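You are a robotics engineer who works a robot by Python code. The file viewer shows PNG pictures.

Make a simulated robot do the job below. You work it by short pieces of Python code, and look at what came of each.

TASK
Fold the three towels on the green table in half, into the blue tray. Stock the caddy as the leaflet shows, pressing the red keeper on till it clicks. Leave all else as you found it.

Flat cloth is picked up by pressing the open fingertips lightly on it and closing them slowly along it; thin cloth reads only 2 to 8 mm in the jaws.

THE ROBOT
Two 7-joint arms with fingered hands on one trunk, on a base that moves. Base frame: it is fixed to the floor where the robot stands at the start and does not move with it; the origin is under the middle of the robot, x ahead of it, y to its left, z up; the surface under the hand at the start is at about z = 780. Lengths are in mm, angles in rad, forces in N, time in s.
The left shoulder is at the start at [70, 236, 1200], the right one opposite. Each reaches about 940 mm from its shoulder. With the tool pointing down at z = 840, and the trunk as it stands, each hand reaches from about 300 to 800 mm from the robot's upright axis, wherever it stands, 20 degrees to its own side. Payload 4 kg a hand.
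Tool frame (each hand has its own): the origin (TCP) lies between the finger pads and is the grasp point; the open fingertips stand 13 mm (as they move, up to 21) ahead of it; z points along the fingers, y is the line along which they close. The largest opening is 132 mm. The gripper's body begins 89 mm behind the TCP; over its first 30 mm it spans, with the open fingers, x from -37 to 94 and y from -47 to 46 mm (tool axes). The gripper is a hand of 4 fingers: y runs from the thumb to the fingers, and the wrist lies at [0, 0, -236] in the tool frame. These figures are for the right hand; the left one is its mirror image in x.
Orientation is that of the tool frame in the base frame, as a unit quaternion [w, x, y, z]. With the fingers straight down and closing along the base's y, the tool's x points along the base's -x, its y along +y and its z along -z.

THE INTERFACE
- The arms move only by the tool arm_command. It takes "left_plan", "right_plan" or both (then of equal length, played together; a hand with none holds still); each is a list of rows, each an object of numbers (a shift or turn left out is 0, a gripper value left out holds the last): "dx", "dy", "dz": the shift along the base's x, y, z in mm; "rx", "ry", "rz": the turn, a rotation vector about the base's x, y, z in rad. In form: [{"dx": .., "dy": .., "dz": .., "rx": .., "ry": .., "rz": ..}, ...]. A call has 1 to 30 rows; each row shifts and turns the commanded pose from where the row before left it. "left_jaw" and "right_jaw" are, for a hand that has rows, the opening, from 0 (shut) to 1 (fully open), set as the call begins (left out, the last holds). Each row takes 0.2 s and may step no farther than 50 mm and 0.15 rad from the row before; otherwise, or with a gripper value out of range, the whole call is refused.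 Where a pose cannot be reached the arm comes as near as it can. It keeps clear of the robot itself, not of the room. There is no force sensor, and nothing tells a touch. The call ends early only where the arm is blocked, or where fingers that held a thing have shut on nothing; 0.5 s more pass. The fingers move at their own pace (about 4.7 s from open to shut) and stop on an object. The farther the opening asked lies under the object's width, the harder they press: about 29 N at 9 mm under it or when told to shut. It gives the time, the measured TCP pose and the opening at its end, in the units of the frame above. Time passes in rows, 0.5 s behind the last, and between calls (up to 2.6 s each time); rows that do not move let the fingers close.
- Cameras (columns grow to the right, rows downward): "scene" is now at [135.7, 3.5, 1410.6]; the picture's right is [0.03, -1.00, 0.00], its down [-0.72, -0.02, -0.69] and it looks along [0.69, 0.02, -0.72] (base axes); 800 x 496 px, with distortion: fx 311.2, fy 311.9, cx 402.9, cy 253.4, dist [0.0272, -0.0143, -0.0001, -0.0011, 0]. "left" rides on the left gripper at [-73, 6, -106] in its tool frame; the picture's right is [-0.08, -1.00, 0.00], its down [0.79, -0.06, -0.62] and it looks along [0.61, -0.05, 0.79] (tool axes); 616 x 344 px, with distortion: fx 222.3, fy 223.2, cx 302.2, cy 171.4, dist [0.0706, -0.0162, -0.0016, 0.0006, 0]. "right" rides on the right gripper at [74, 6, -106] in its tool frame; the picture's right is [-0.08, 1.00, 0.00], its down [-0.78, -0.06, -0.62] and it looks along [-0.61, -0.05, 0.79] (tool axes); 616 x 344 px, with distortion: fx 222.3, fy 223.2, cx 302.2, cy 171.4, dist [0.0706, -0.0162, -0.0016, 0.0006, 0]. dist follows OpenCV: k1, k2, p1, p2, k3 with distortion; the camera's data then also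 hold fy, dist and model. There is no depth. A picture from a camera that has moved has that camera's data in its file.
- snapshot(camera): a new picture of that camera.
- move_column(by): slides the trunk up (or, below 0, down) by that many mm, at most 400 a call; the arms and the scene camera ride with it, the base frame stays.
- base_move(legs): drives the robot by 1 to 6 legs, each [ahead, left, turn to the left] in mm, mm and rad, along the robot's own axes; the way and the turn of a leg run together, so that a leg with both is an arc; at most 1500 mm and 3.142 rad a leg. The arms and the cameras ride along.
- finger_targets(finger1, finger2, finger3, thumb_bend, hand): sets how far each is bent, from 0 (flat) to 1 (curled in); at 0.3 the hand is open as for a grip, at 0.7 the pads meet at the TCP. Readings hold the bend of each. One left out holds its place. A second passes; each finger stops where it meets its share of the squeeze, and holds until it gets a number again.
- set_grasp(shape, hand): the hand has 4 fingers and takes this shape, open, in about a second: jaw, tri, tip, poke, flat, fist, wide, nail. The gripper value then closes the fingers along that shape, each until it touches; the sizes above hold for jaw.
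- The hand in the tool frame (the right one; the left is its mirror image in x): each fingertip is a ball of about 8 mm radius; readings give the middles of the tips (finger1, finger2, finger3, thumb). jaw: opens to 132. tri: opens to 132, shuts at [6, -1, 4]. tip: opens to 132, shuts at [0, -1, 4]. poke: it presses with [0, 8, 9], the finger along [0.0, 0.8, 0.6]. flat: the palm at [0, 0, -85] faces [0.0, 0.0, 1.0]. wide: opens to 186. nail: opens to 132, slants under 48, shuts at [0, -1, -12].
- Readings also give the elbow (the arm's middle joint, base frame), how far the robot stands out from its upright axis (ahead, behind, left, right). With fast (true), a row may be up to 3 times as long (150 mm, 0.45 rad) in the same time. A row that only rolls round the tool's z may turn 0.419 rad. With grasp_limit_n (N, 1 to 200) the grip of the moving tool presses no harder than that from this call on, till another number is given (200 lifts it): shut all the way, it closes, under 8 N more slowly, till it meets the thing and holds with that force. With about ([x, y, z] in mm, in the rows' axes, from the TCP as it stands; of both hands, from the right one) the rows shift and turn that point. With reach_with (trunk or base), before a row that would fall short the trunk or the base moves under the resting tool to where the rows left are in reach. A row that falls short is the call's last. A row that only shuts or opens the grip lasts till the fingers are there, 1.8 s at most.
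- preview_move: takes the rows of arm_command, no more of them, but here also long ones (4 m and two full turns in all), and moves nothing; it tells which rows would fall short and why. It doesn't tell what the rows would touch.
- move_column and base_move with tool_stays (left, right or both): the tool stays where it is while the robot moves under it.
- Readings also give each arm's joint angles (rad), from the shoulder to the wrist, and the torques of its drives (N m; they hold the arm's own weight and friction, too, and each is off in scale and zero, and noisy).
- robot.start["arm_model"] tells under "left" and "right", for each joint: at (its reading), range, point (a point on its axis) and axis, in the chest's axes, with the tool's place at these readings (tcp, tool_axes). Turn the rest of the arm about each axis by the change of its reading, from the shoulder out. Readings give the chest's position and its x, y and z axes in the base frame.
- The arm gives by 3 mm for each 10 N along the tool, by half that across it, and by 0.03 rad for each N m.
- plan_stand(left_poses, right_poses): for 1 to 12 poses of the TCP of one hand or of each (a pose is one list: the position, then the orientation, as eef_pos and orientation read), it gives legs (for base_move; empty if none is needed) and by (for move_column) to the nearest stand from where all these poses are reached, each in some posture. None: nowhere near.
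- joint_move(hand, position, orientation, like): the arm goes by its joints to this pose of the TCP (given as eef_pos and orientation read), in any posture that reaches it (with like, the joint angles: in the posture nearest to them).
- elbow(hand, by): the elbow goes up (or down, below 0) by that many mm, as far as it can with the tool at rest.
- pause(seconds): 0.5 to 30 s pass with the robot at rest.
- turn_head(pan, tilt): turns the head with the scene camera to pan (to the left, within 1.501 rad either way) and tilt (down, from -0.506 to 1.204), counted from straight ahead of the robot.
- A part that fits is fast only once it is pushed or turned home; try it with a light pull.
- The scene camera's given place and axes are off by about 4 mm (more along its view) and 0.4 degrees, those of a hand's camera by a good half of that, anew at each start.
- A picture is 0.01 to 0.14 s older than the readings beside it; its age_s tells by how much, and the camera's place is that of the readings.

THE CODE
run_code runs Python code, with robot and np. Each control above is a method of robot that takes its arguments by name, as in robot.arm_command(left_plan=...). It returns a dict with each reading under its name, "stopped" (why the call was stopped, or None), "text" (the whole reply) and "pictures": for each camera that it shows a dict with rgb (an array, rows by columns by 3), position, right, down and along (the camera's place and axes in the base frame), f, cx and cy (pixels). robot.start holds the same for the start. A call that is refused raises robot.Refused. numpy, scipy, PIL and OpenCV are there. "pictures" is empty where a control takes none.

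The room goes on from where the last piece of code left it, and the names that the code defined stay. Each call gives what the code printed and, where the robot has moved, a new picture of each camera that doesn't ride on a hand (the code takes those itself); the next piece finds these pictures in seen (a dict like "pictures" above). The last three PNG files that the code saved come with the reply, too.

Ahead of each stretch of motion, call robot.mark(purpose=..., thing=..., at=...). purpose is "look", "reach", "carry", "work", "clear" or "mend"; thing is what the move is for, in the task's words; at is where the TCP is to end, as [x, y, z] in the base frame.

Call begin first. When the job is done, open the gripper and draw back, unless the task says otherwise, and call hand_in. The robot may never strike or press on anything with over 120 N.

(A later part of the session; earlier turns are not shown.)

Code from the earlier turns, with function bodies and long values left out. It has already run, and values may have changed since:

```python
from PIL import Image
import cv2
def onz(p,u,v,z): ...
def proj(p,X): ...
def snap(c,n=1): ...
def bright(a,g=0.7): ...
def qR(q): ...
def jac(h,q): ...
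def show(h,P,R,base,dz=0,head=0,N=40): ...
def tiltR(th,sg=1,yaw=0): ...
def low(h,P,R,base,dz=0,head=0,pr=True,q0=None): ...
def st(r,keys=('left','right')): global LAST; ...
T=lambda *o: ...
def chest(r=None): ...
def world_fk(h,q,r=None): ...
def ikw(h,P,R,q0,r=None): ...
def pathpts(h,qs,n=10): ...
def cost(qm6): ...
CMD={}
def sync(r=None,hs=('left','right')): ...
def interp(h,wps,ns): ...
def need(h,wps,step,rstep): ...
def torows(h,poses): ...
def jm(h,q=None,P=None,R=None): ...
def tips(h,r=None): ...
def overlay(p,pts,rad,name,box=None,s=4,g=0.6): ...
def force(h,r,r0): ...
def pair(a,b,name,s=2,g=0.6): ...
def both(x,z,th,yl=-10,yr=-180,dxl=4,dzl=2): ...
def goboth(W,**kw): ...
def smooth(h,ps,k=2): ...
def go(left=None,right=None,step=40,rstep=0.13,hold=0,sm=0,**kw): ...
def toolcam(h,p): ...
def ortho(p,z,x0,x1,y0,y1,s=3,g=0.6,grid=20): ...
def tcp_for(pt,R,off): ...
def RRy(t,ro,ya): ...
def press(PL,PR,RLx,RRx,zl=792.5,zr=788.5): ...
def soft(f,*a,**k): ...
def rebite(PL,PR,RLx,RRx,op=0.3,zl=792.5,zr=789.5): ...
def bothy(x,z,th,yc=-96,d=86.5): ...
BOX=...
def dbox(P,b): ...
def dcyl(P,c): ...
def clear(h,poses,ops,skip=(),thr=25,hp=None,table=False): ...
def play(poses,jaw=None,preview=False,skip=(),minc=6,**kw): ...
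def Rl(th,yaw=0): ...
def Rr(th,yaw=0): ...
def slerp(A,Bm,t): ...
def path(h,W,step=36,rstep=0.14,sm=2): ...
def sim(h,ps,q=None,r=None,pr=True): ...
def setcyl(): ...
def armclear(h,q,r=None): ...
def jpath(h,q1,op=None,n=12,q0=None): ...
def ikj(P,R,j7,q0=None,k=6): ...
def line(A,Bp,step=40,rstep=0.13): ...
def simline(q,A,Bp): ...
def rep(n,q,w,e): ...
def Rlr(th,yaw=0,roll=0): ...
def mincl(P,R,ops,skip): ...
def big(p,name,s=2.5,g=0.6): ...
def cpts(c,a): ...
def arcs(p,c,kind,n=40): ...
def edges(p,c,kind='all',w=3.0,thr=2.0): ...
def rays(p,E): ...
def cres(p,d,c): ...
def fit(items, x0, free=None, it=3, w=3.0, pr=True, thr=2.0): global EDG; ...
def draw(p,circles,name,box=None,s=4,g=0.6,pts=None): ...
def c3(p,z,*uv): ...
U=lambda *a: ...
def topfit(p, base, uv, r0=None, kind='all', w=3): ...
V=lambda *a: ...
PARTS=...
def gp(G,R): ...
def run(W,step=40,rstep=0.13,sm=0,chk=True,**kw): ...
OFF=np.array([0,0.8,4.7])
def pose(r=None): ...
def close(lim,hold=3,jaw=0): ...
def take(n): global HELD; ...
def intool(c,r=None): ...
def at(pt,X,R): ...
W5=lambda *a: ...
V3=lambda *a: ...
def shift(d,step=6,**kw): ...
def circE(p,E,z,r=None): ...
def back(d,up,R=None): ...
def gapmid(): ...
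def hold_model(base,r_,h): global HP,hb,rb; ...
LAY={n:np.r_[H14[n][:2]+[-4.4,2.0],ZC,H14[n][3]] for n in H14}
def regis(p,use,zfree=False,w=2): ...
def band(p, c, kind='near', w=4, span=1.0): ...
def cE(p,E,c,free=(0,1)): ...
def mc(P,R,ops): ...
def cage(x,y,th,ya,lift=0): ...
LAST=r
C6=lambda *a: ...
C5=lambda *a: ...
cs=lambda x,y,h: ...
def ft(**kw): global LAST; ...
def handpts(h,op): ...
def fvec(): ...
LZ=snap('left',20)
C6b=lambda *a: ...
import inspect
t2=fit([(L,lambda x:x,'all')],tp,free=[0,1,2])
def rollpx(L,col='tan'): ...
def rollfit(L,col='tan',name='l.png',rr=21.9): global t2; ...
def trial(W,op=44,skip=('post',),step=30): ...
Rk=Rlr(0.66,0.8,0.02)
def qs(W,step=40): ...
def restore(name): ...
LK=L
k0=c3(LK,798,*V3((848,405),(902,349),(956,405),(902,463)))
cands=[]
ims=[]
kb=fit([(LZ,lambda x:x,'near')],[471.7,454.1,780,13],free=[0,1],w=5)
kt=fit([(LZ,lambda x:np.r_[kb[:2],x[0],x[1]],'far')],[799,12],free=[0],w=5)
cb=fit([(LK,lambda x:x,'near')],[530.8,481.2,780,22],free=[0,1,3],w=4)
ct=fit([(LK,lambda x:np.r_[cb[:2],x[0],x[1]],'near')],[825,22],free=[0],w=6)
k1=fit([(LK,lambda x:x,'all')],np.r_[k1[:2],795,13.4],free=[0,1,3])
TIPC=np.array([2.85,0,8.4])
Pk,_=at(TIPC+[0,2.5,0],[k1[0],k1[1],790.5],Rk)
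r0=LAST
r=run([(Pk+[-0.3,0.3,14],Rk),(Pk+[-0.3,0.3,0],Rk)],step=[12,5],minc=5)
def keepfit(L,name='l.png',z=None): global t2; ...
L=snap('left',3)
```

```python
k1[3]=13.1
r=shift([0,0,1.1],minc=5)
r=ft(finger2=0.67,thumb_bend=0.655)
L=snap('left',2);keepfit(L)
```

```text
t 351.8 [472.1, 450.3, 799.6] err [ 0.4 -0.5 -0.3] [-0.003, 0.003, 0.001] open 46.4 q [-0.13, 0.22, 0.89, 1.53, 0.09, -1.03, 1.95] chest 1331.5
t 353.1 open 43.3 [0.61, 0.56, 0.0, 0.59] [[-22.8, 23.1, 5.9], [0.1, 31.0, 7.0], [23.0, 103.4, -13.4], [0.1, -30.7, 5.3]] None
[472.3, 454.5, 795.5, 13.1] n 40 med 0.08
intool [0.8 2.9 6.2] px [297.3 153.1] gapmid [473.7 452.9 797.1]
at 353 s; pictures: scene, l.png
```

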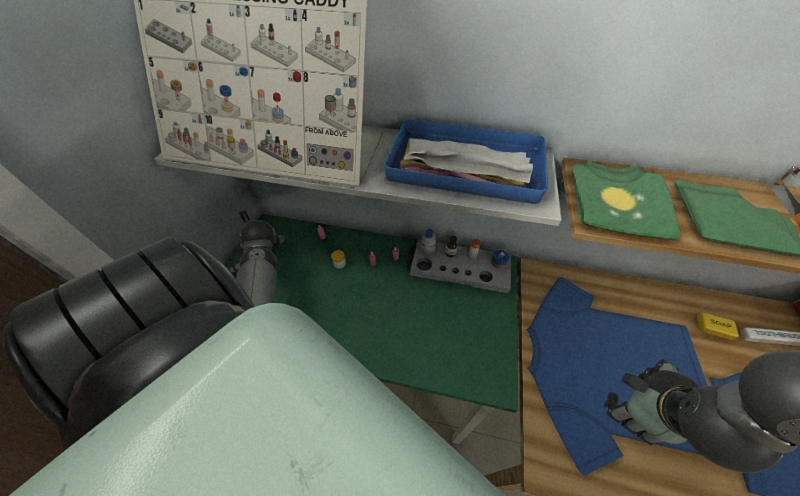

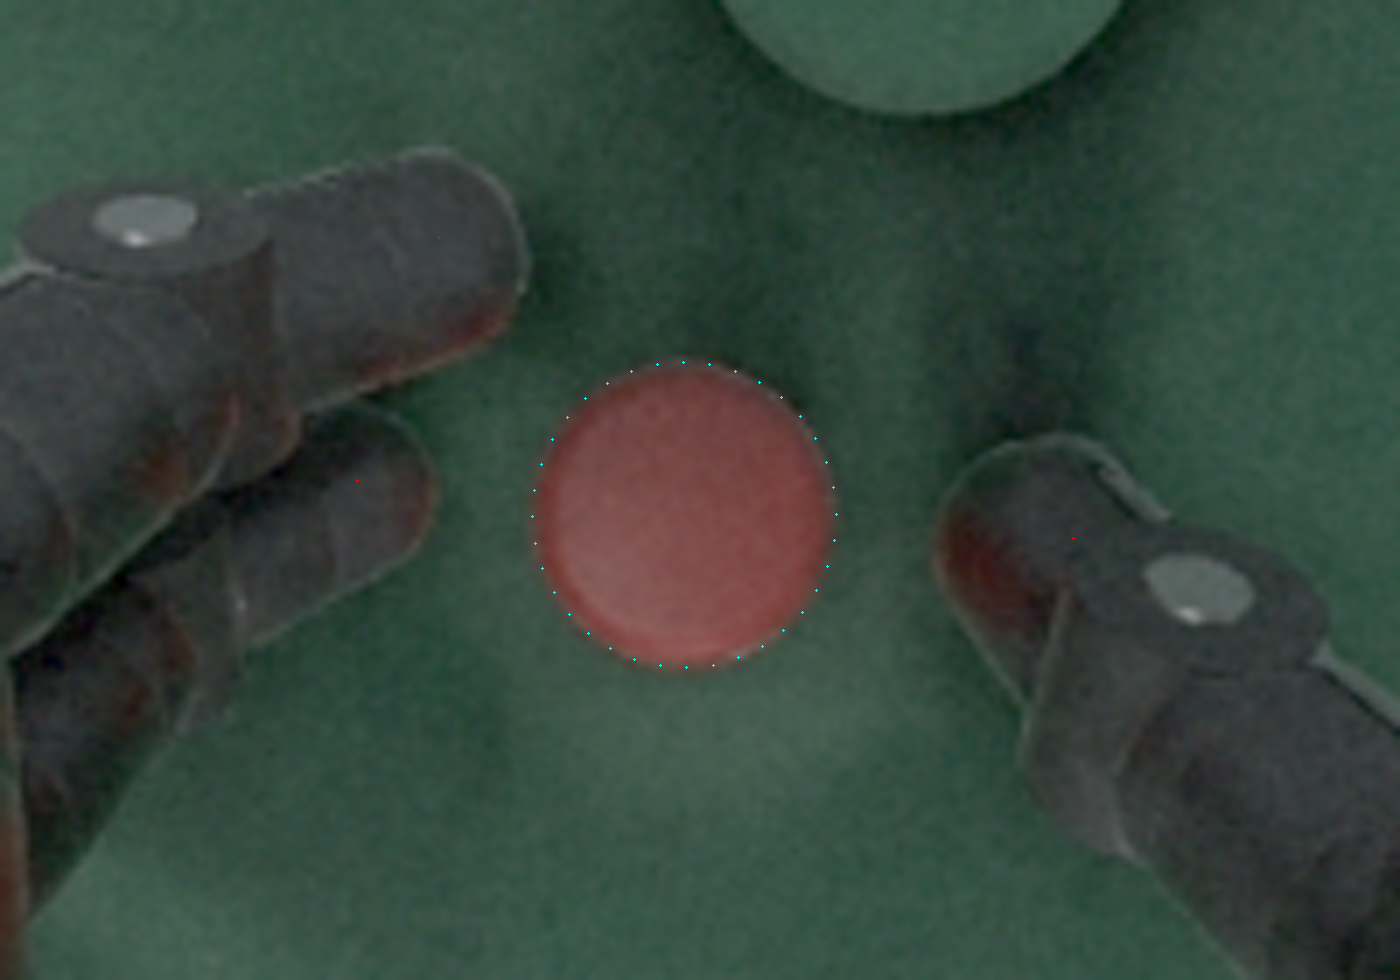

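```python
r=run([(CMD['left'][0]+[0,0,0.9],None)],hold=4,minc=5)
print(r['left_bend'],r['left_fingertips'])
L=snap('left',2);keepfit(L)
```

```text
t 354.3 [472.2, 449.9, 800.9] err [ 0.5 -0.9  0.1] [-0.004, 0.0, -0.0] open 43.3 q [-0.14, 0.22, 0.89, 1.54, 0.09, -1.03, 1.95] chest 1331.6
[0.61, 0.63, 0.0, 0.6] [[-22.8, 23.1, 5.9], [-0.1, 19.4, 5.7], [23.0, 103.4, -13.4], [0.0, -30.8, 5.8]]
[474.4, 452.0, 795.7, 13.1] n 40 med 0.09
intool [ 0.8 -0.2  6. ] px [302.3 153.7] gapmid [473.6 452.6 797.2]
at 354 s; pictures: scene, l.png
```

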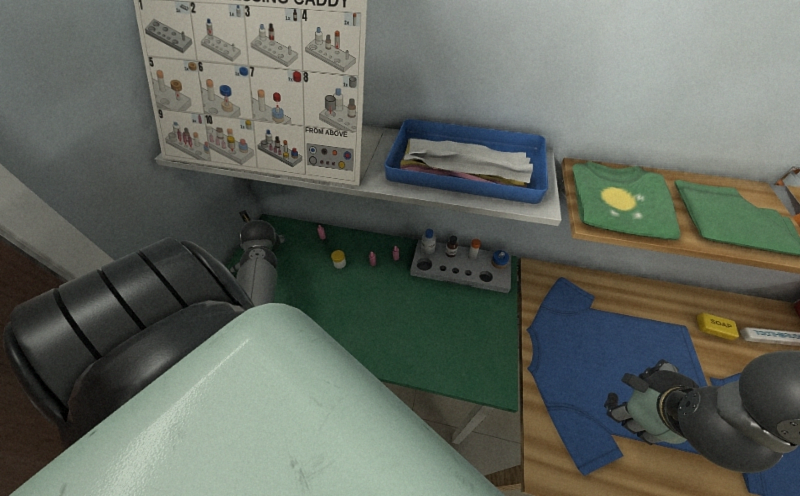

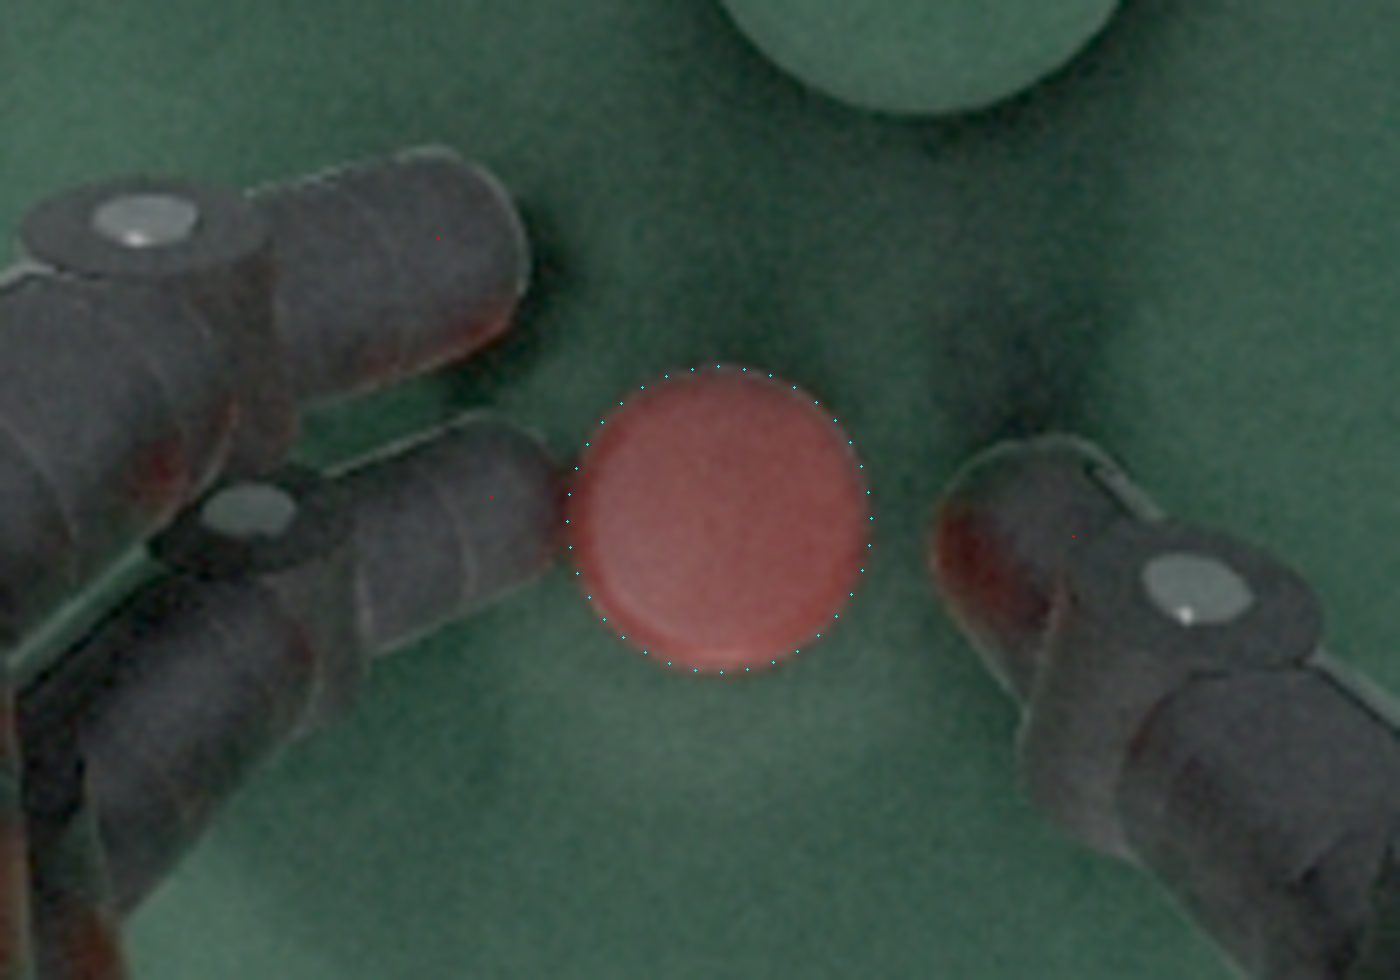

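```python
r=ft(finger2=0.68,thumb_bend=0.645)
L=snap('left',2);keepfit(L)
```

```text
t 356.0 open 36.7 [0.61, 0.64, 0.0, 0.61] [[-22.8, 23.1, 5.9], [0.4, 17.0, 7.4], [23.0, 103.4, -13.4], [0.3, -22.8, 2.7]] None
[474.6, 451.9, 795.8, 13.1] n 40 med 0.13
intool [ 0.7 -0.6  5.6] px [303.1 153.9] gapmid [473.6 452.9 797. ]
at 356 s; pictures: scene, l.png
```

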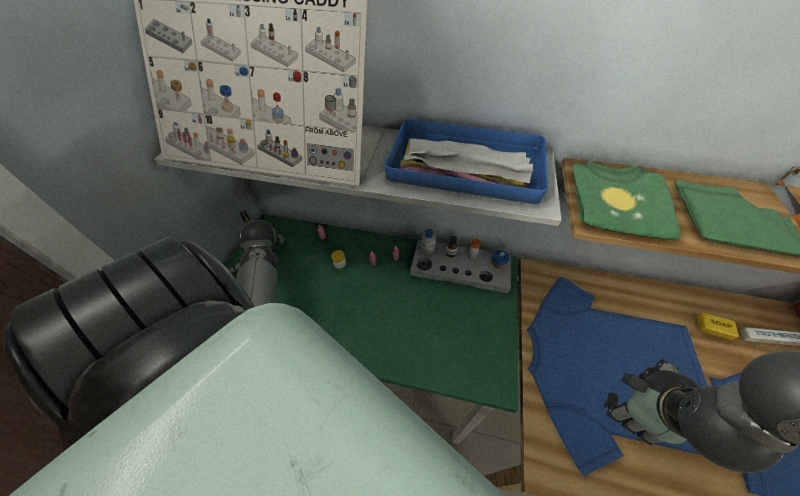

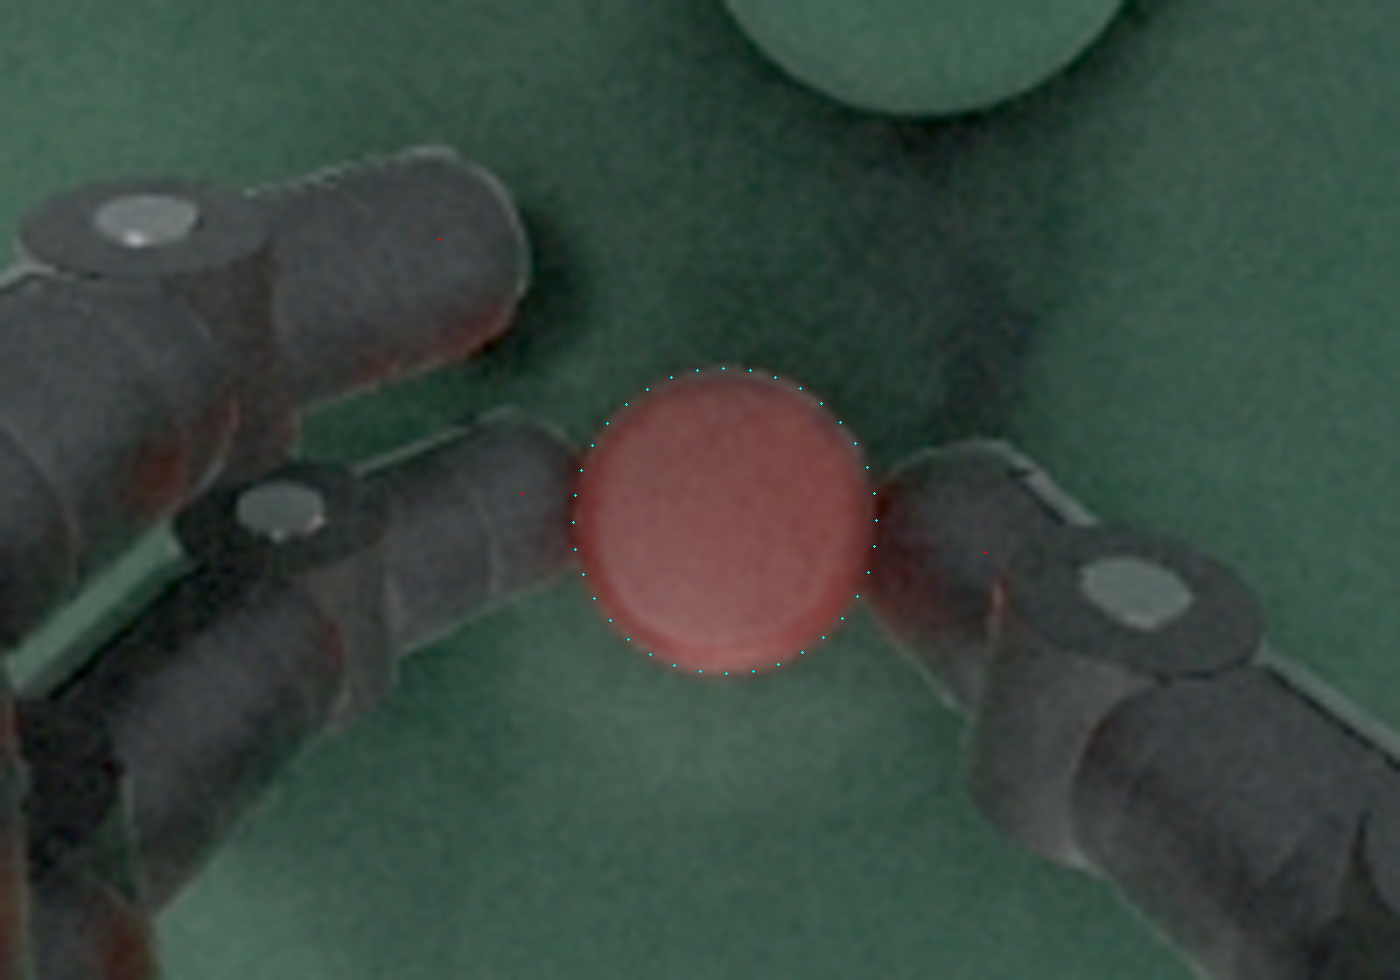

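```python
hold_model(np.r_[t2[:2],t2[2]-15.5],13.2,17.5);rt=intool(t2)
robot.mark(purpose='carry',thing='red keeper',at=[557,-245,868])
P0,R0=CMD['left']
W=[(P0+[0,0,0.3],Rk),(P0+[-1,-1,6],Rk),at(rt,[455,430,808],Rk),at(rt,[425,360,810],Rlr(0.66,0.72,0.02)),at(rt,[412,200,810],Rlr(0.66,0.35,0.02))]
print(trial(W,op=24,skip=()))
r=run(W,step=[6,6,15,28,33],sm=0,minc=5)
print(r['left_bend'],r['left_fingertips'])
L=snap('left',2);keepfit(L)
```

```text
({}, {}, np.float64(0.41), [-0.45, 0.01, 0.4, 2.05, 0.29, -1.04, 1.8])
t 359.5 [409.4, 199.3, 814.6] err [ 0.3 -0.2 -0.3] [-0.001, -0.001, 0.0] open 36.7 q [-0.47, 0.03, 0.4, 2.05, 0.27, -1.04, 1.83] chest 1330.9
[0.61, 0.64, 0.0, 0.61] [[-22.8, 23.1, 5.9], [0.4, 17.0, 7.4], [23.0, 103.4, -13.4], [0.3, -22.8, 2.7]]
[412.4, 199.3, 807.9, 13.1] n 40 med 0.09
intool [ 1.9 -1.1  7. ] px [302.9 154.3] gapmid [411.8 201.1 810.9]
at 360 s; pictures: scene, l.png
```

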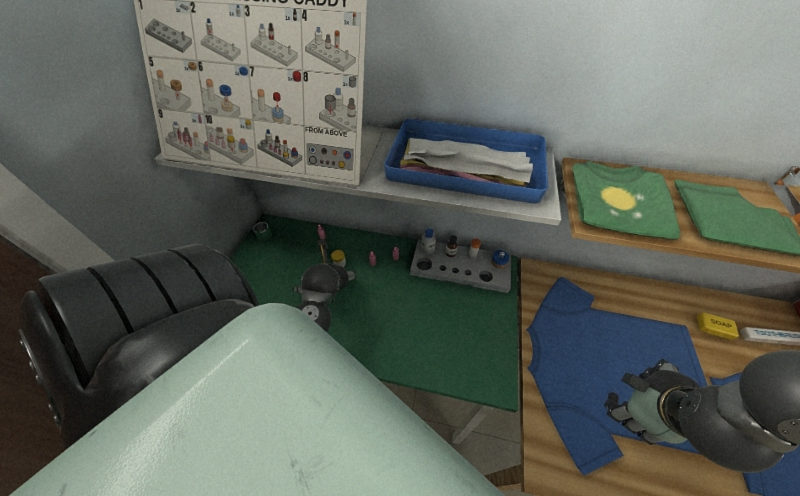

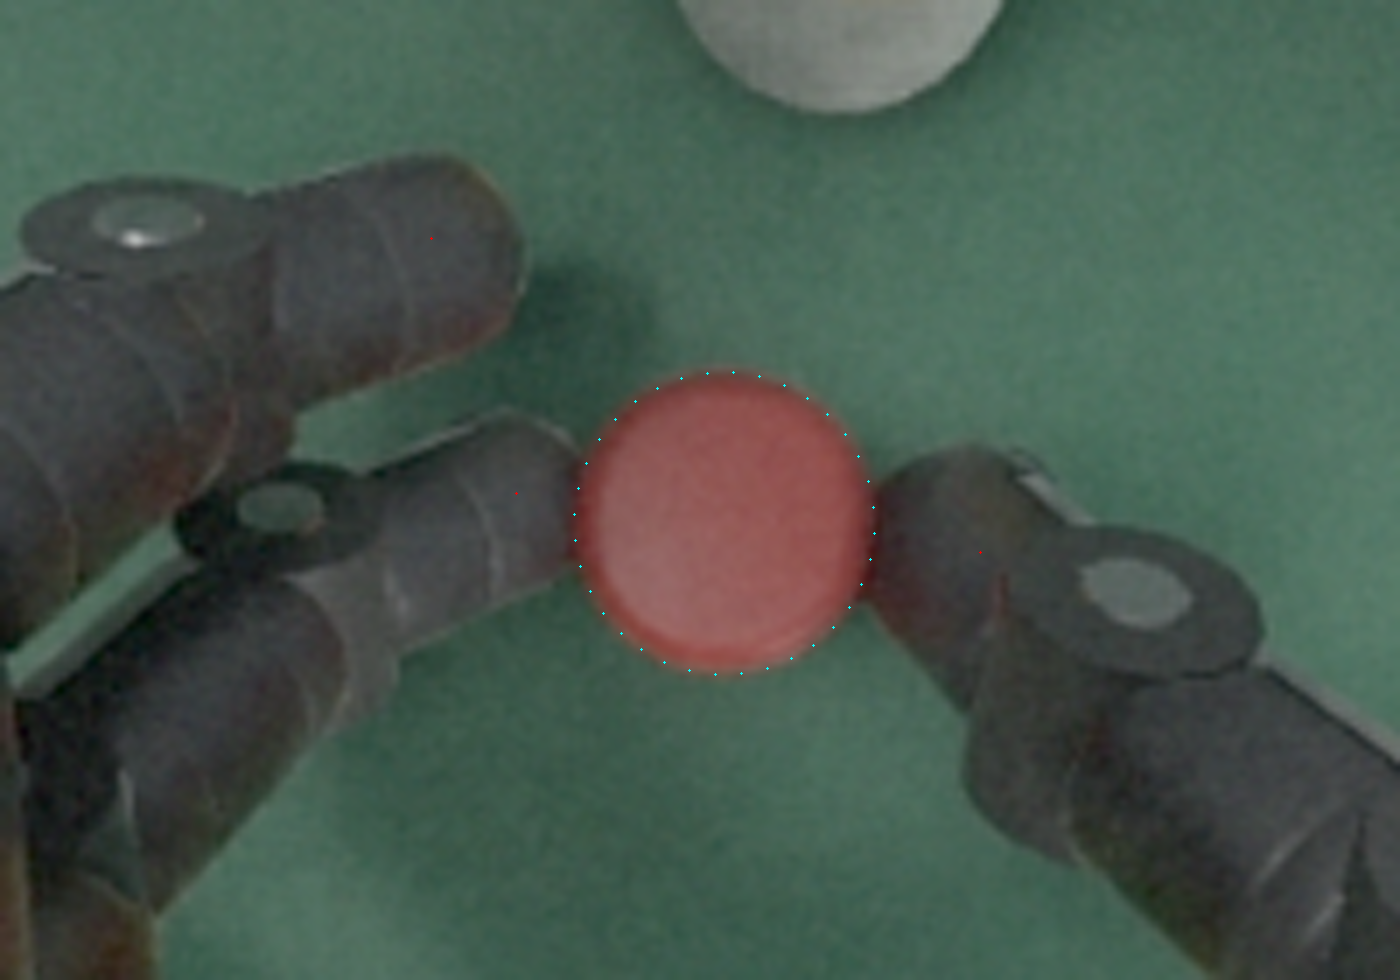

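```python
def rarea(L):
    a=L['rgb'].astype(float);d=(a[...,0]-a[...,1])/(a[...,0]+a[...,1]+1e-6);d=cv2.resize(d[120:190,268:338],None,fx=4,fy=4,interpolation=cv2.INTER_CUBIC)
    m=(d>0.03).astype(np.uint8);ys,xs=np.nonzero(m[:,110:170]);print('keeper v extent',(ys.max()-ys.min())/4,(ys.max()+ys.min())/8+120);return (ys.max()-ys.min())/4,(ys.max()+ys.min())/8+120
e0=rarea(L);LK1=L
rt=np.array([1.2,-0.9,6.3]);Rp=Rlr(0.66,0,0.02)
r=run([at(rt,[418,0,810],Rlr(0.66,0.05,0.02)),at(rt,[426,-140,812],Rlr(0.66,-0.08,0.02))],step=[40,36],sm=0,minc=5)
L=snap('left',2);keepfit(L,'l0.png');e1=rarea(L);LK2=L
if abs(e1[1]-e0[1])<1.3 and e0[0]-e1[0]<0.6:
    r=run([at(rt,[440,-205,824],Rlr(0.66,-0.08,0.02)),at(rt,[478,-240,854],Rlr(0.66,-0.04,0.02)),at(rt,[535,-244.3,868.5],Rp)],step=[34,32,20],sm=1,minc=0)
    print(r['left_bend'],r['left_fingertips'])
    L=snap('left',3);keepfit(L);rarea(L);LK3=L
```

```text
keeper v extent 44.0 154.5
t 361.9 [423.0, -140.6, 818.2] err [-0.2 -1.6  0.5] [-0.004, 0.0, 0.003] open 36.7 q [-0.05, 0.0, -0.42, 1.79, 1.06, -0.99, 1.28] chest 1331.3
[425.8, -141.9, 813.2, 13.1] n 40 med 0.15
intool [ 0.8 -1.1  5.8] px [302.9 154.1] gapmid [ 425.9 -140.   814.5]
keeper v extent 43.75 154.375
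  arm {'shelf': 16, 'shelf2': 24} mg 0.23 [0.42, -0.17, -0.38, 1.3, 1.14, -1.02, 1.27]
  clearance left {'post': (6.2, 20, [0.0, -3.0, 23.0])}
t 363.8 [532.1, -245.2, 874.7] err [ 0.  -1.7  0.5] [-0.003, 0.002, -0.0] open 36.7 q [0.43, -0.13, -0.44, 1.32, 1.16, -1.06, 1.31] chest 1330.9
[0.61, 0.64, 0.0, 0.61] [[-22.8, 23.1, 5.9], [0.4, 17.0, 7.4], [23.0, 103.4, -13.4], [0.3, -22.8, 2.7]]
[535.2, -246.4, 866.7, 13.1] n 40 med 0.14
intool [ 2.4 -1.4  8.3] px [303. 154.] gapmid [ 535.  -244.3  871. ]
keeper v extent 49.25 152.125
at 364 s; pictures: scene, l0.png, l.png
```

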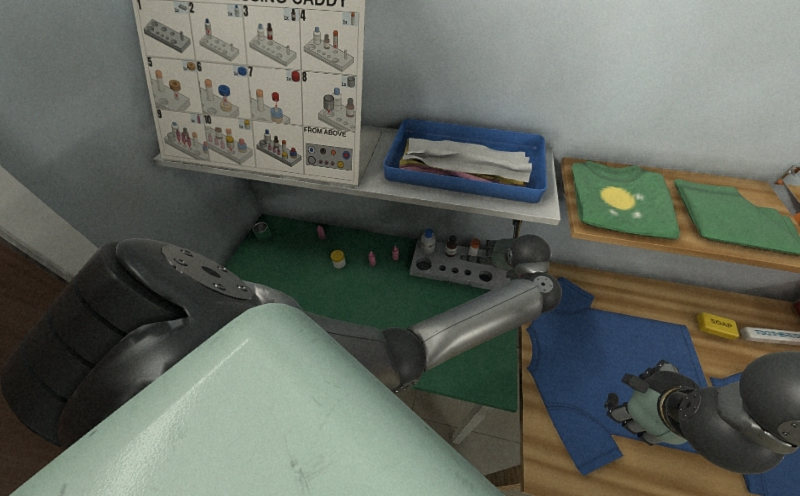

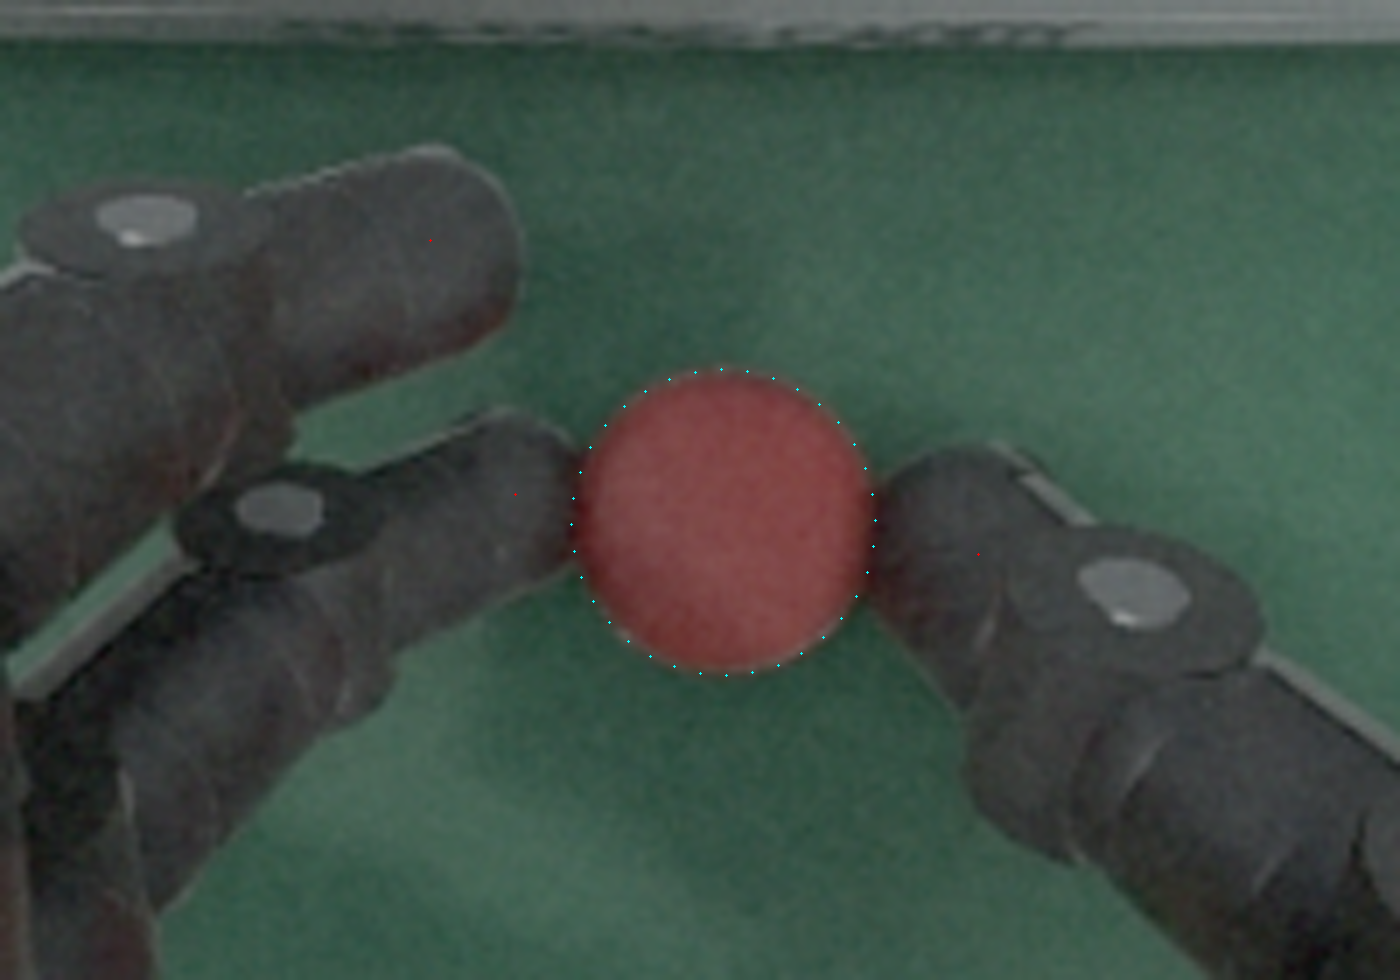

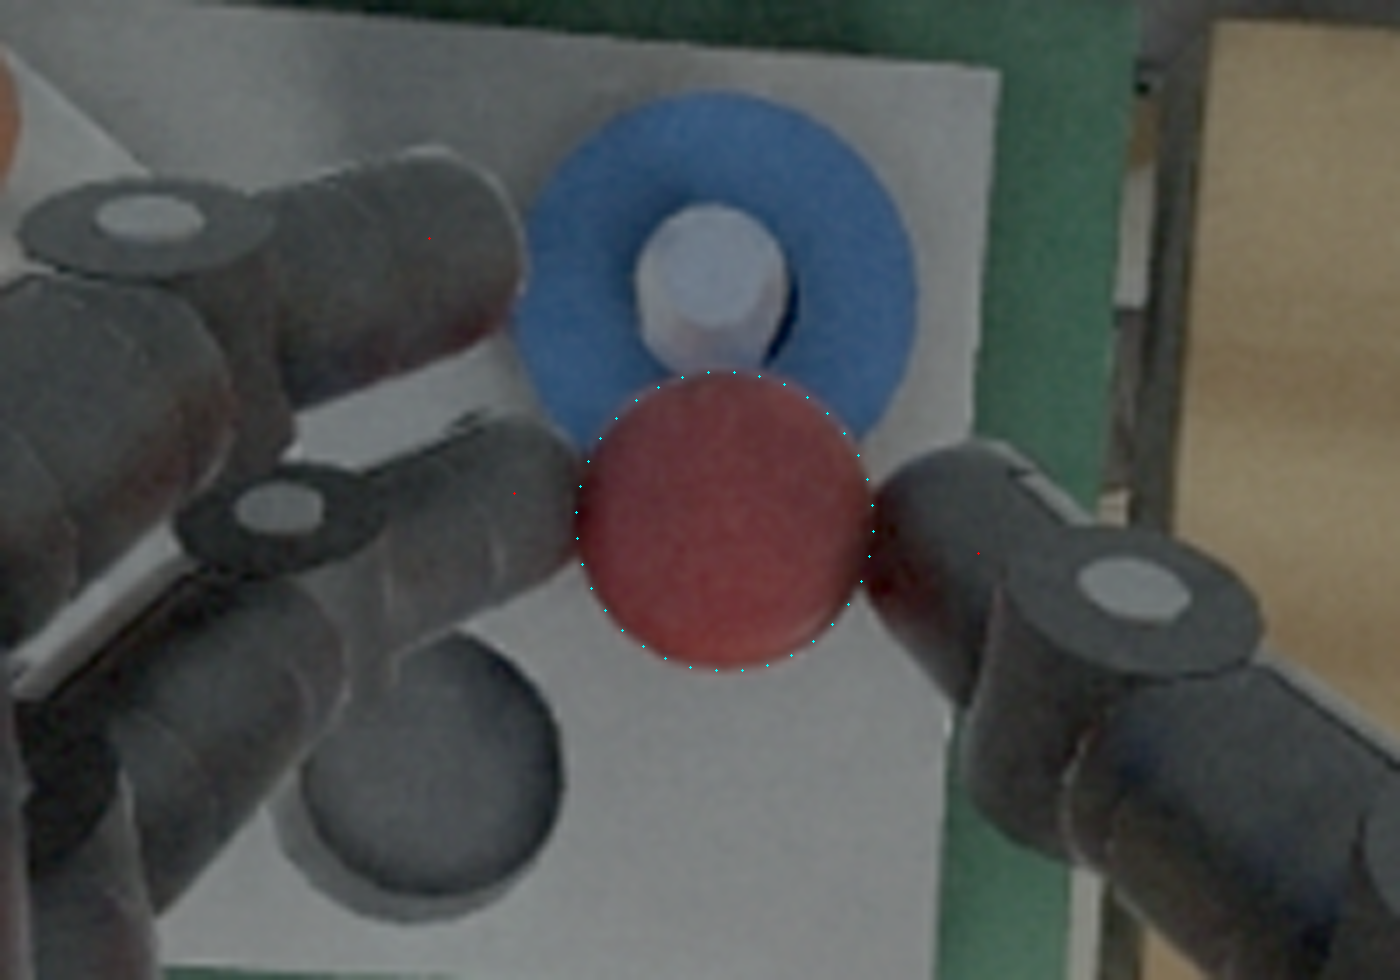

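```python
V7=lambda *a:[((u+.5)/7-.5+200,(v+.5)/7-.5+80) for u,v in a]
bl=fit([(L,lambda x:x,[(-100,65)])],c3(L,835,*V7((512,290),(716,90),(917,295))),free=[0,1,3])
po=fit([(L,lambda x:x,'all')],c3(L,848.5,*V7((660,268),(714,205),(768,268),(714,327))),free=[0,1,3],w=1.5,thr=0.8)
po2=fit([(L,lambda x:x,[(60,110),(250,300)])],np.r_[po[:2],844.5,7.5],free=[1,3],w=1.5,thr=0.8)
jh=fit([(L,lambda x:x,[(100,330)])],LAY['jar'],free=[0,1],w=4)
draw(L,[bl,po,po2,jh],'l.png',box=(200,80,400,220),s=7)
print(po-bl,po-jh,L['position'])
```

```text
[561.3, -245.0, 835.0, 21.8] n 18 med 0.06
[561.8, -244.5, 848.5, 6.0] n 36 med 0.29
[561.8, -244.3, 844.5, 7.5] n 10 med 0.25
[505.5, -210.9, 805.0, 19.0] n 25 med 0.18
[  0.5   0.5  13.5 -15.8] [ 56.3 -33.6  43.5 -12.9] [ 525.1 -242.3 1003.8]
at 364 s; pictures: l.png
```

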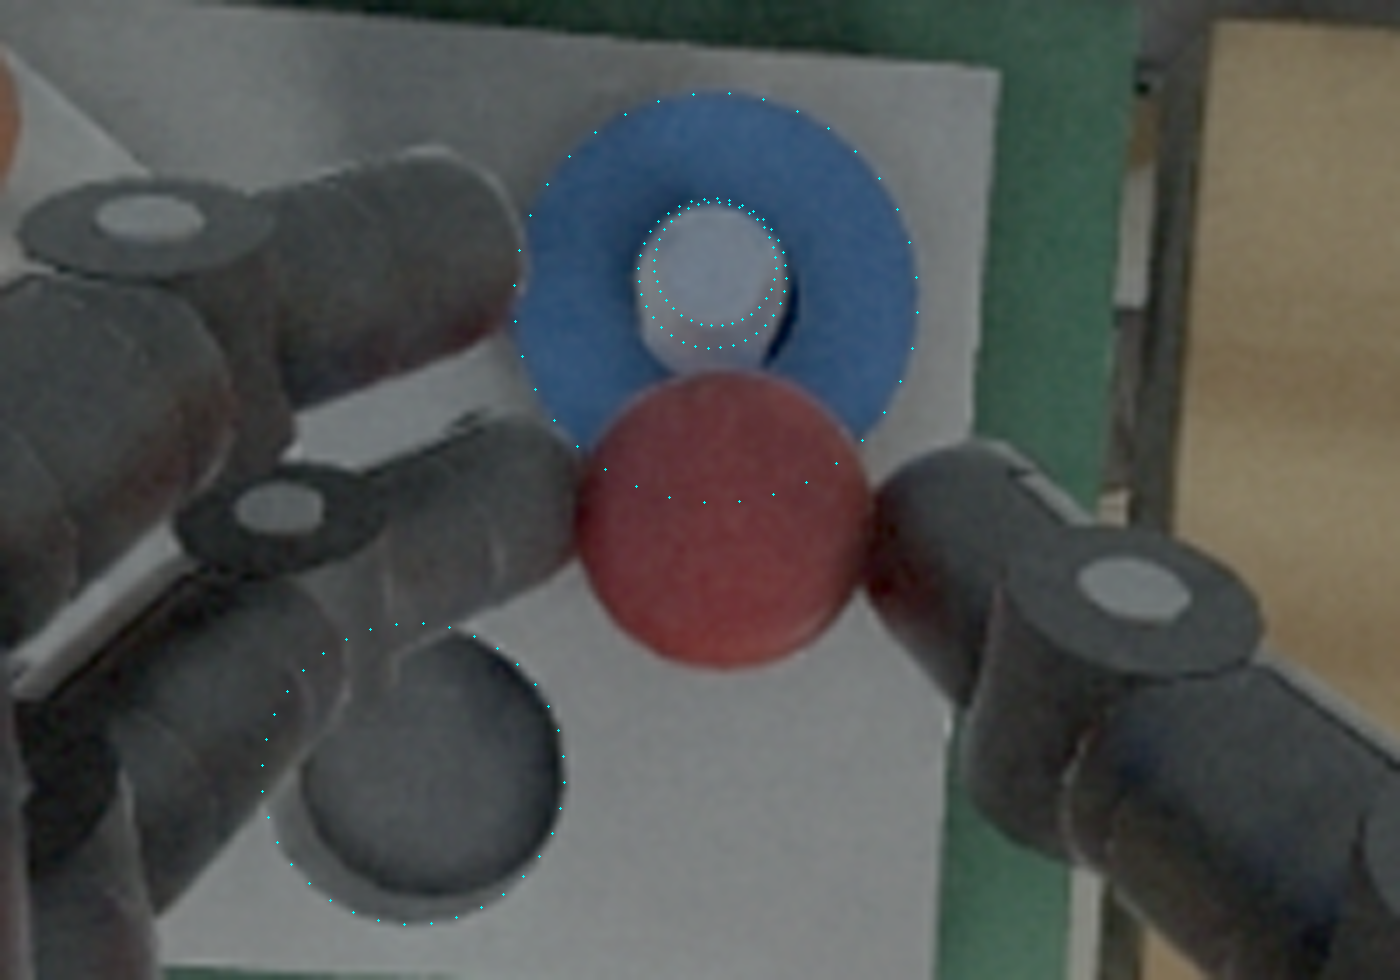

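```python
r=shift([26.0,1.3,0.3],step=13.1,minc=-5,skip=('post',))
L=snap('left',3);keepfit(L,'l0.png');LK4=L
bl2=fit([(L,lambda x:x,[(-60,60),(120,240)])],bl,free=[0,1],w=3)
jh2=fit([(L,lambda x:x,[(100,330)])],jh,free=[0,1],w=3)
kk=onz(L,*proj(L,t2[:3]),gapmid()[2]-3)
print('keeper',kk.round(1),'post',bl2[:2]+[0.3,0.7],jh2[:2]+[56.1,-33.4])
draw(L,[bl2,jh2,t2],'l.png',box=(200,100,400,240),s=7)
```

```text
arm {'shelf': 13, 'shelf2': 22, 'br4': 7} mg 0.27 [0.47, -0.13, -0.37, 1.24, 1.04, -1.05, 1.37]
Traceback (most recent call last):
  File "code204", line 1, in <module>
    r=shift([26.0,1.3,0.3],step=13.1,minc=-5,skip=('post',))
  File "code118", line 5, in shift
    def shift(d,step=6,**kw): return run([(CMD['left'][0]+np.array(d,float),None)],step=step,**kw)
                                     ~~~^^^^^^^^^^^^^^^^^^^^^^^^^^^^^^^^^^^^^^^^^^^^^^^^^^^^^^^^^^
  File "code112", line 13, in run
    if ac and min(ac.values())<8 and chk and not kw.get('preview'): raise ValueError('arm too close')
                                                                    ^^^^^^^^^^^^^^^^^^^^^^^^^^^^^^^^^
ValueError: arm too close
at 364 s; pictures: none, as the robot has not moved
```

```python
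Rp=Rlr(0.672,0,0.02);Pc,Rc=CMD['left'];Xk=Pc+Rc@rt+[25.9,1.3,0]
r=run([at(rt,Xk,Rp)],step=13.5,minc=-5,skip=('post',))
L=snap('left',3);keepfit(L,'l0.png');LK4=L
bl2=fit([(L,lambda x:x,[(-60,60),(120,240)])],bl,free=[0,1],w=3)
jh2=fit([(L,lambda x:x,[(100,330)])],jh,free=[0,1],w=3)
kk=onz(L,*proj(L,t2[:3]),gapmid()[2]-3)
print('keeper',kk.round(1),'post',bl2[:2]+[0.3,0.7],jh2[:2]+[56.1,-33.4])
draw(L,[bl2,jh2,t2],'l.png',box=(200,100,400,240),s=7)
```

```text
arm {'shelf': 14, 'shelf2': 22, 'br4': 11} mg 0.27 [0.46, -0.13, -0.38, 1.25, 1.04, -1.03, 1.38]
  clearance left {'br4': (14.7, 5, [0.0, 0.0, -236.0])}
t 364.7 [558.3, -243.6, 873.4] err [ 0.4 -1.4 -0.8] [0.001, 0.006, 0.001] open 36.7 q [0.46, -0.13, -0.38, 1.25, 1.06, -1.04, 1.36] chest 1330.7
Traceback (most recent call last):
  File "code205", line 3, in <module>
    L=snap('left',3);keepfit(L,'l0.png');LK4=L
                     ~~~~~~~^^^^^^^^^^^^
  File "code197", line 13, in keepfit
    X=onz(L,*ce[k],gapmid()[2]+0.5)
  File "code2", line 13, in onz
    d=ray(p,u,v); o=np.array(p['position'],float); return o+d*(z-o[2])/d[2]
  File "code2", line 11, in ray
    d=Rc(p)@np.array([x[0],x[1],1.]); return d/np.linalg.norm(d)
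      ~~^^^
TypeError: 'numpy.ndarray' object is not callable
at 365 s; pictures: scene
```

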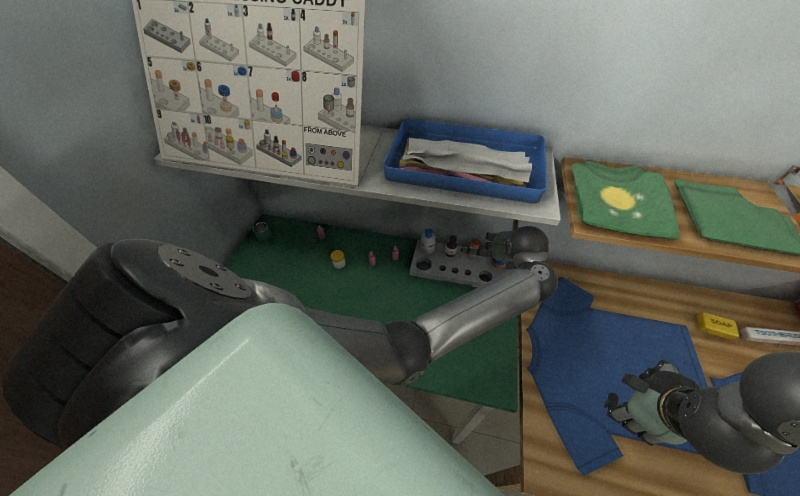

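```python
restore('Rc')
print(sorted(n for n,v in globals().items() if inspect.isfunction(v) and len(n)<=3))
keepfit(L,'l0.png');LK4=L
bl2=fit([(L,lambda x:x,[(-60,60),(120,240)])],bl,free=[0,1],w=3)
jh2=fit([(L,lambda x:x,[(100,330)])],jh,free=[0,1],w=3)
kk=onz(L,*proj(L,t2[:3]),gapmid()[2]-3)
print('keeper',kk.round(1),'post',bl2[:2]+[0.3,0.7],jh2[:2]+[56.1,-33.4])
draw(L,[bl2,jh2,t2],'l.png',box=(200,100,400,240),s=7)
```

```text
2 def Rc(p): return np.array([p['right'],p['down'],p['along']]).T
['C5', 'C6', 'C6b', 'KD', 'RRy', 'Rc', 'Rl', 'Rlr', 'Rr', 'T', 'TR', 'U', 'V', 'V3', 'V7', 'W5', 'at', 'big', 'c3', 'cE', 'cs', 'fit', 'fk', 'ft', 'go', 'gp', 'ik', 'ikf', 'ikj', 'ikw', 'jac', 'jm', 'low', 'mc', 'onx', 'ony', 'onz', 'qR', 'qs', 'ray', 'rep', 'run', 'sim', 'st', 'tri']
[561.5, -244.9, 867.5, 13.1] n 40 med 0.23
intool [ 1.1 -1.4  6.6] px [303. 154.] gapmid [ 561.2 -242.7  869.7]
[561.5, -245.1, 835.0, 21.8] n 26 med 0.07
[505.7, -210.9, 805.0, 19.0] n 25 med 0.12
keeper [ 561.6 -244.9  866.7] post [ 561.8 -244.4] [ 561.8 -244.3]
at 365 s; pictures: l0.png, l.png
```

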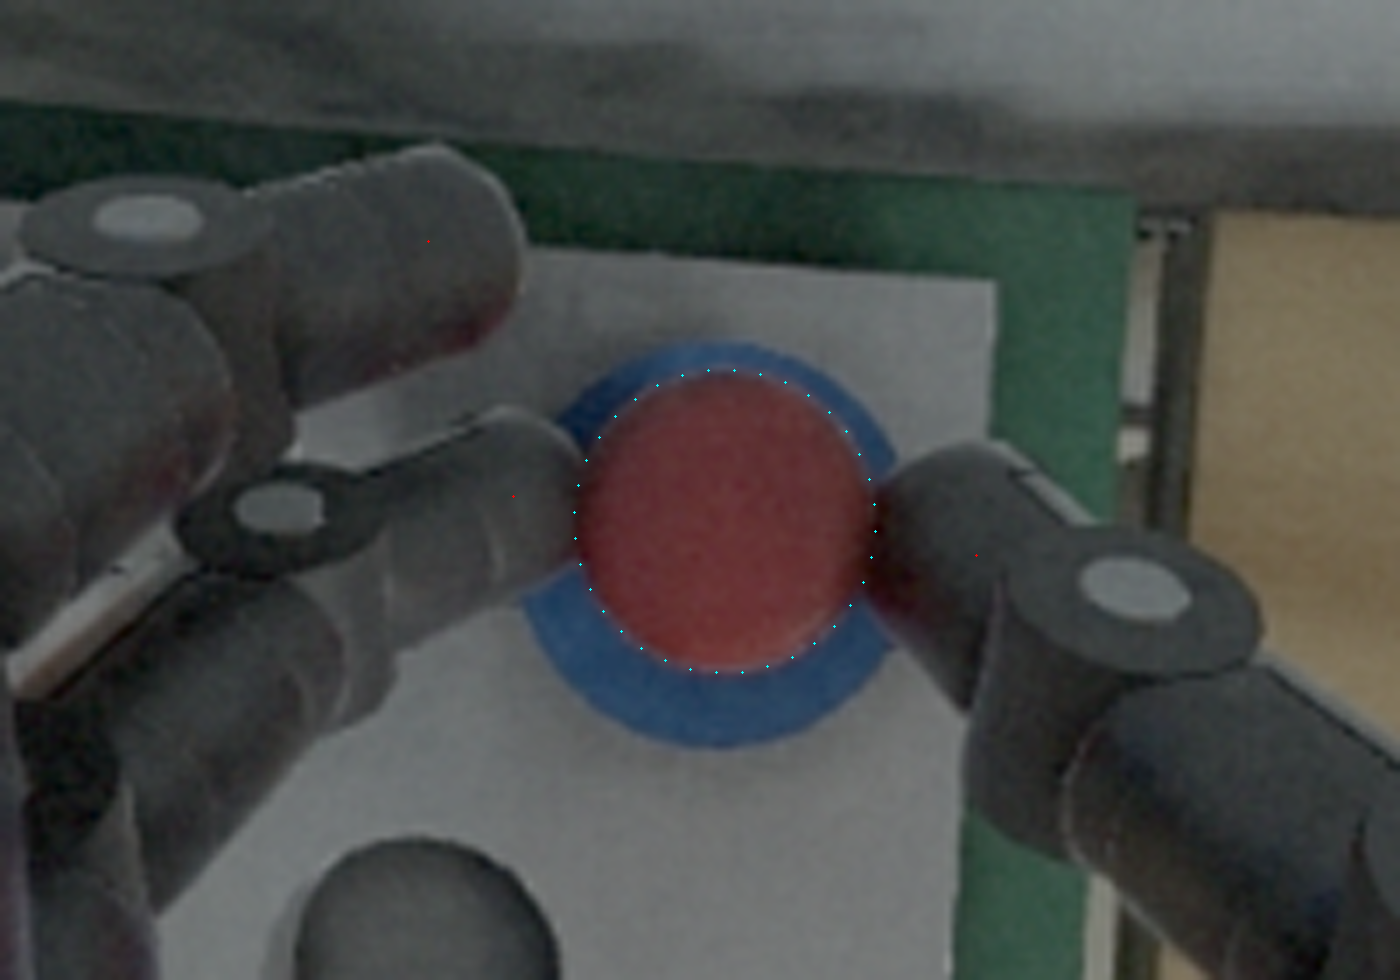

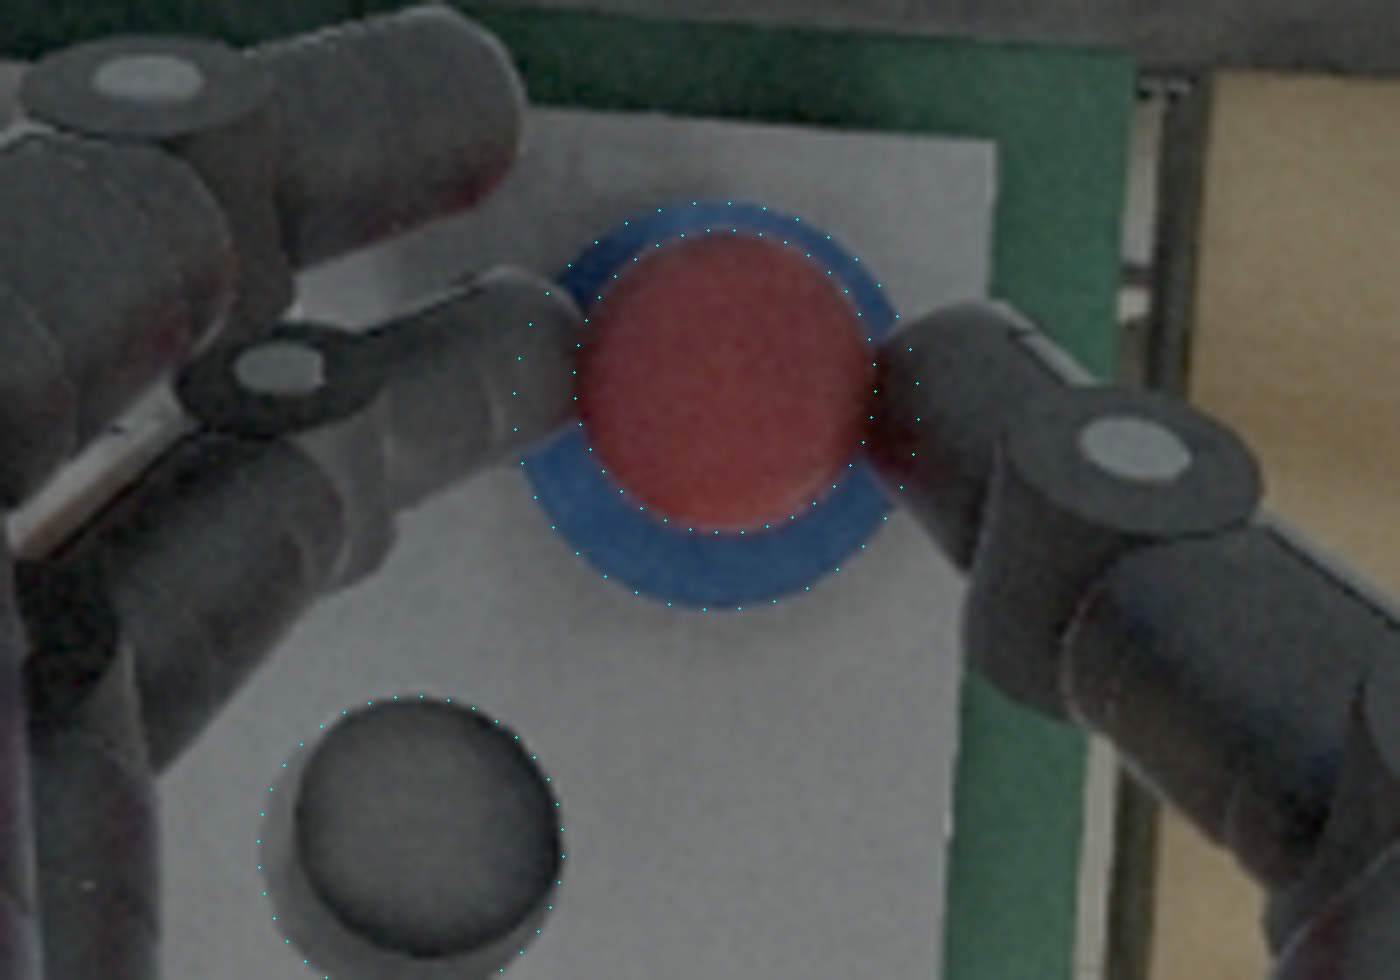

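```python
robot.mark(purpose='work',thing='red keeper',at=[558,-243,857])
Rp=Rlr(0.66,0,0.02);rA=LAST
def kst(r,r0,name='l.png'):
    L=snap('left',3);keepfit(L,name);print('F',force('left',r,r0).round(1),r['left_bend'],r['left_fingertips'][1],r['left_fingertips'][3]);return L
r=run([at(rt,Xk+[0.1,0,-6],Rp)],step=3.1,minc=-5,skip=('post','blue'));L=kst(r,rA,'l0.png');rB=r
r=run([at(rt,Xk+[0.1,0,-12],Rp)],step=3.1,minc=-5,skip=('post','blue'));L=kst(r,rB)
```

```text
arm {'shelf': 17, 'shelf2': 24, 'br4': 11} mg 0.26 [0.46, -0.14, -0.36, 1.23, 1.02, -1.03, 1.38]
  clearance left {'br4': (14.9, 0, [0.0, 0.0, -236.0])}
t 365.3 [558.3, -243.1, 867.7] err [ 0.2 -0.9 -0.5] [0.002, 0.002, -0.001] open 36.7 q [0.46, -0.14, -0.37, 1.24, 1.04, -1.03, 1.37] chest 1330.7
[561.4, -244.0, 863.3, 13.1] n 40 med 0.16
intool [ 0.2 -1.   5.3] px [303. 154.] gapmid [ 561.2 -242.2  864. ]
F [-0.6  1.  -0.2] [0.61, 0.64, 0.0, 0.61] [0.4, 17.0, 7.4] [0.3, -22.8, 2.7]
  arm {'shelf': 22, 'br4': 15} mg 0.26 [0.46, -0.14, -0.35, 1.22, 1.0, -1.01, 1.39]
t 366.0 [558.7, -243.2, 862.4] err [ 0.6 -1.   0.2] [-0.001, 0.002, 0.0] open 36.7 q [0.46, -0.14, -0.36, 1.23, 1.02, -1.02, 1.38] chest 1330.7
[561.8, -244.1, 858.3, 13.1] n 40 med 0.20
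intool [ 0.  -1.   5.1] px [302.9 153.9] gapmid [ 561.6 -242.3  858.7]
F [-0.3  0.4  1.7] [0.61, 0.64, 0.0, 0.61] [0.4, 17.0, 7.4] [0.3, -22.8, 2.7]
at 366 s; pictures: scene, l0.png, l.png
```

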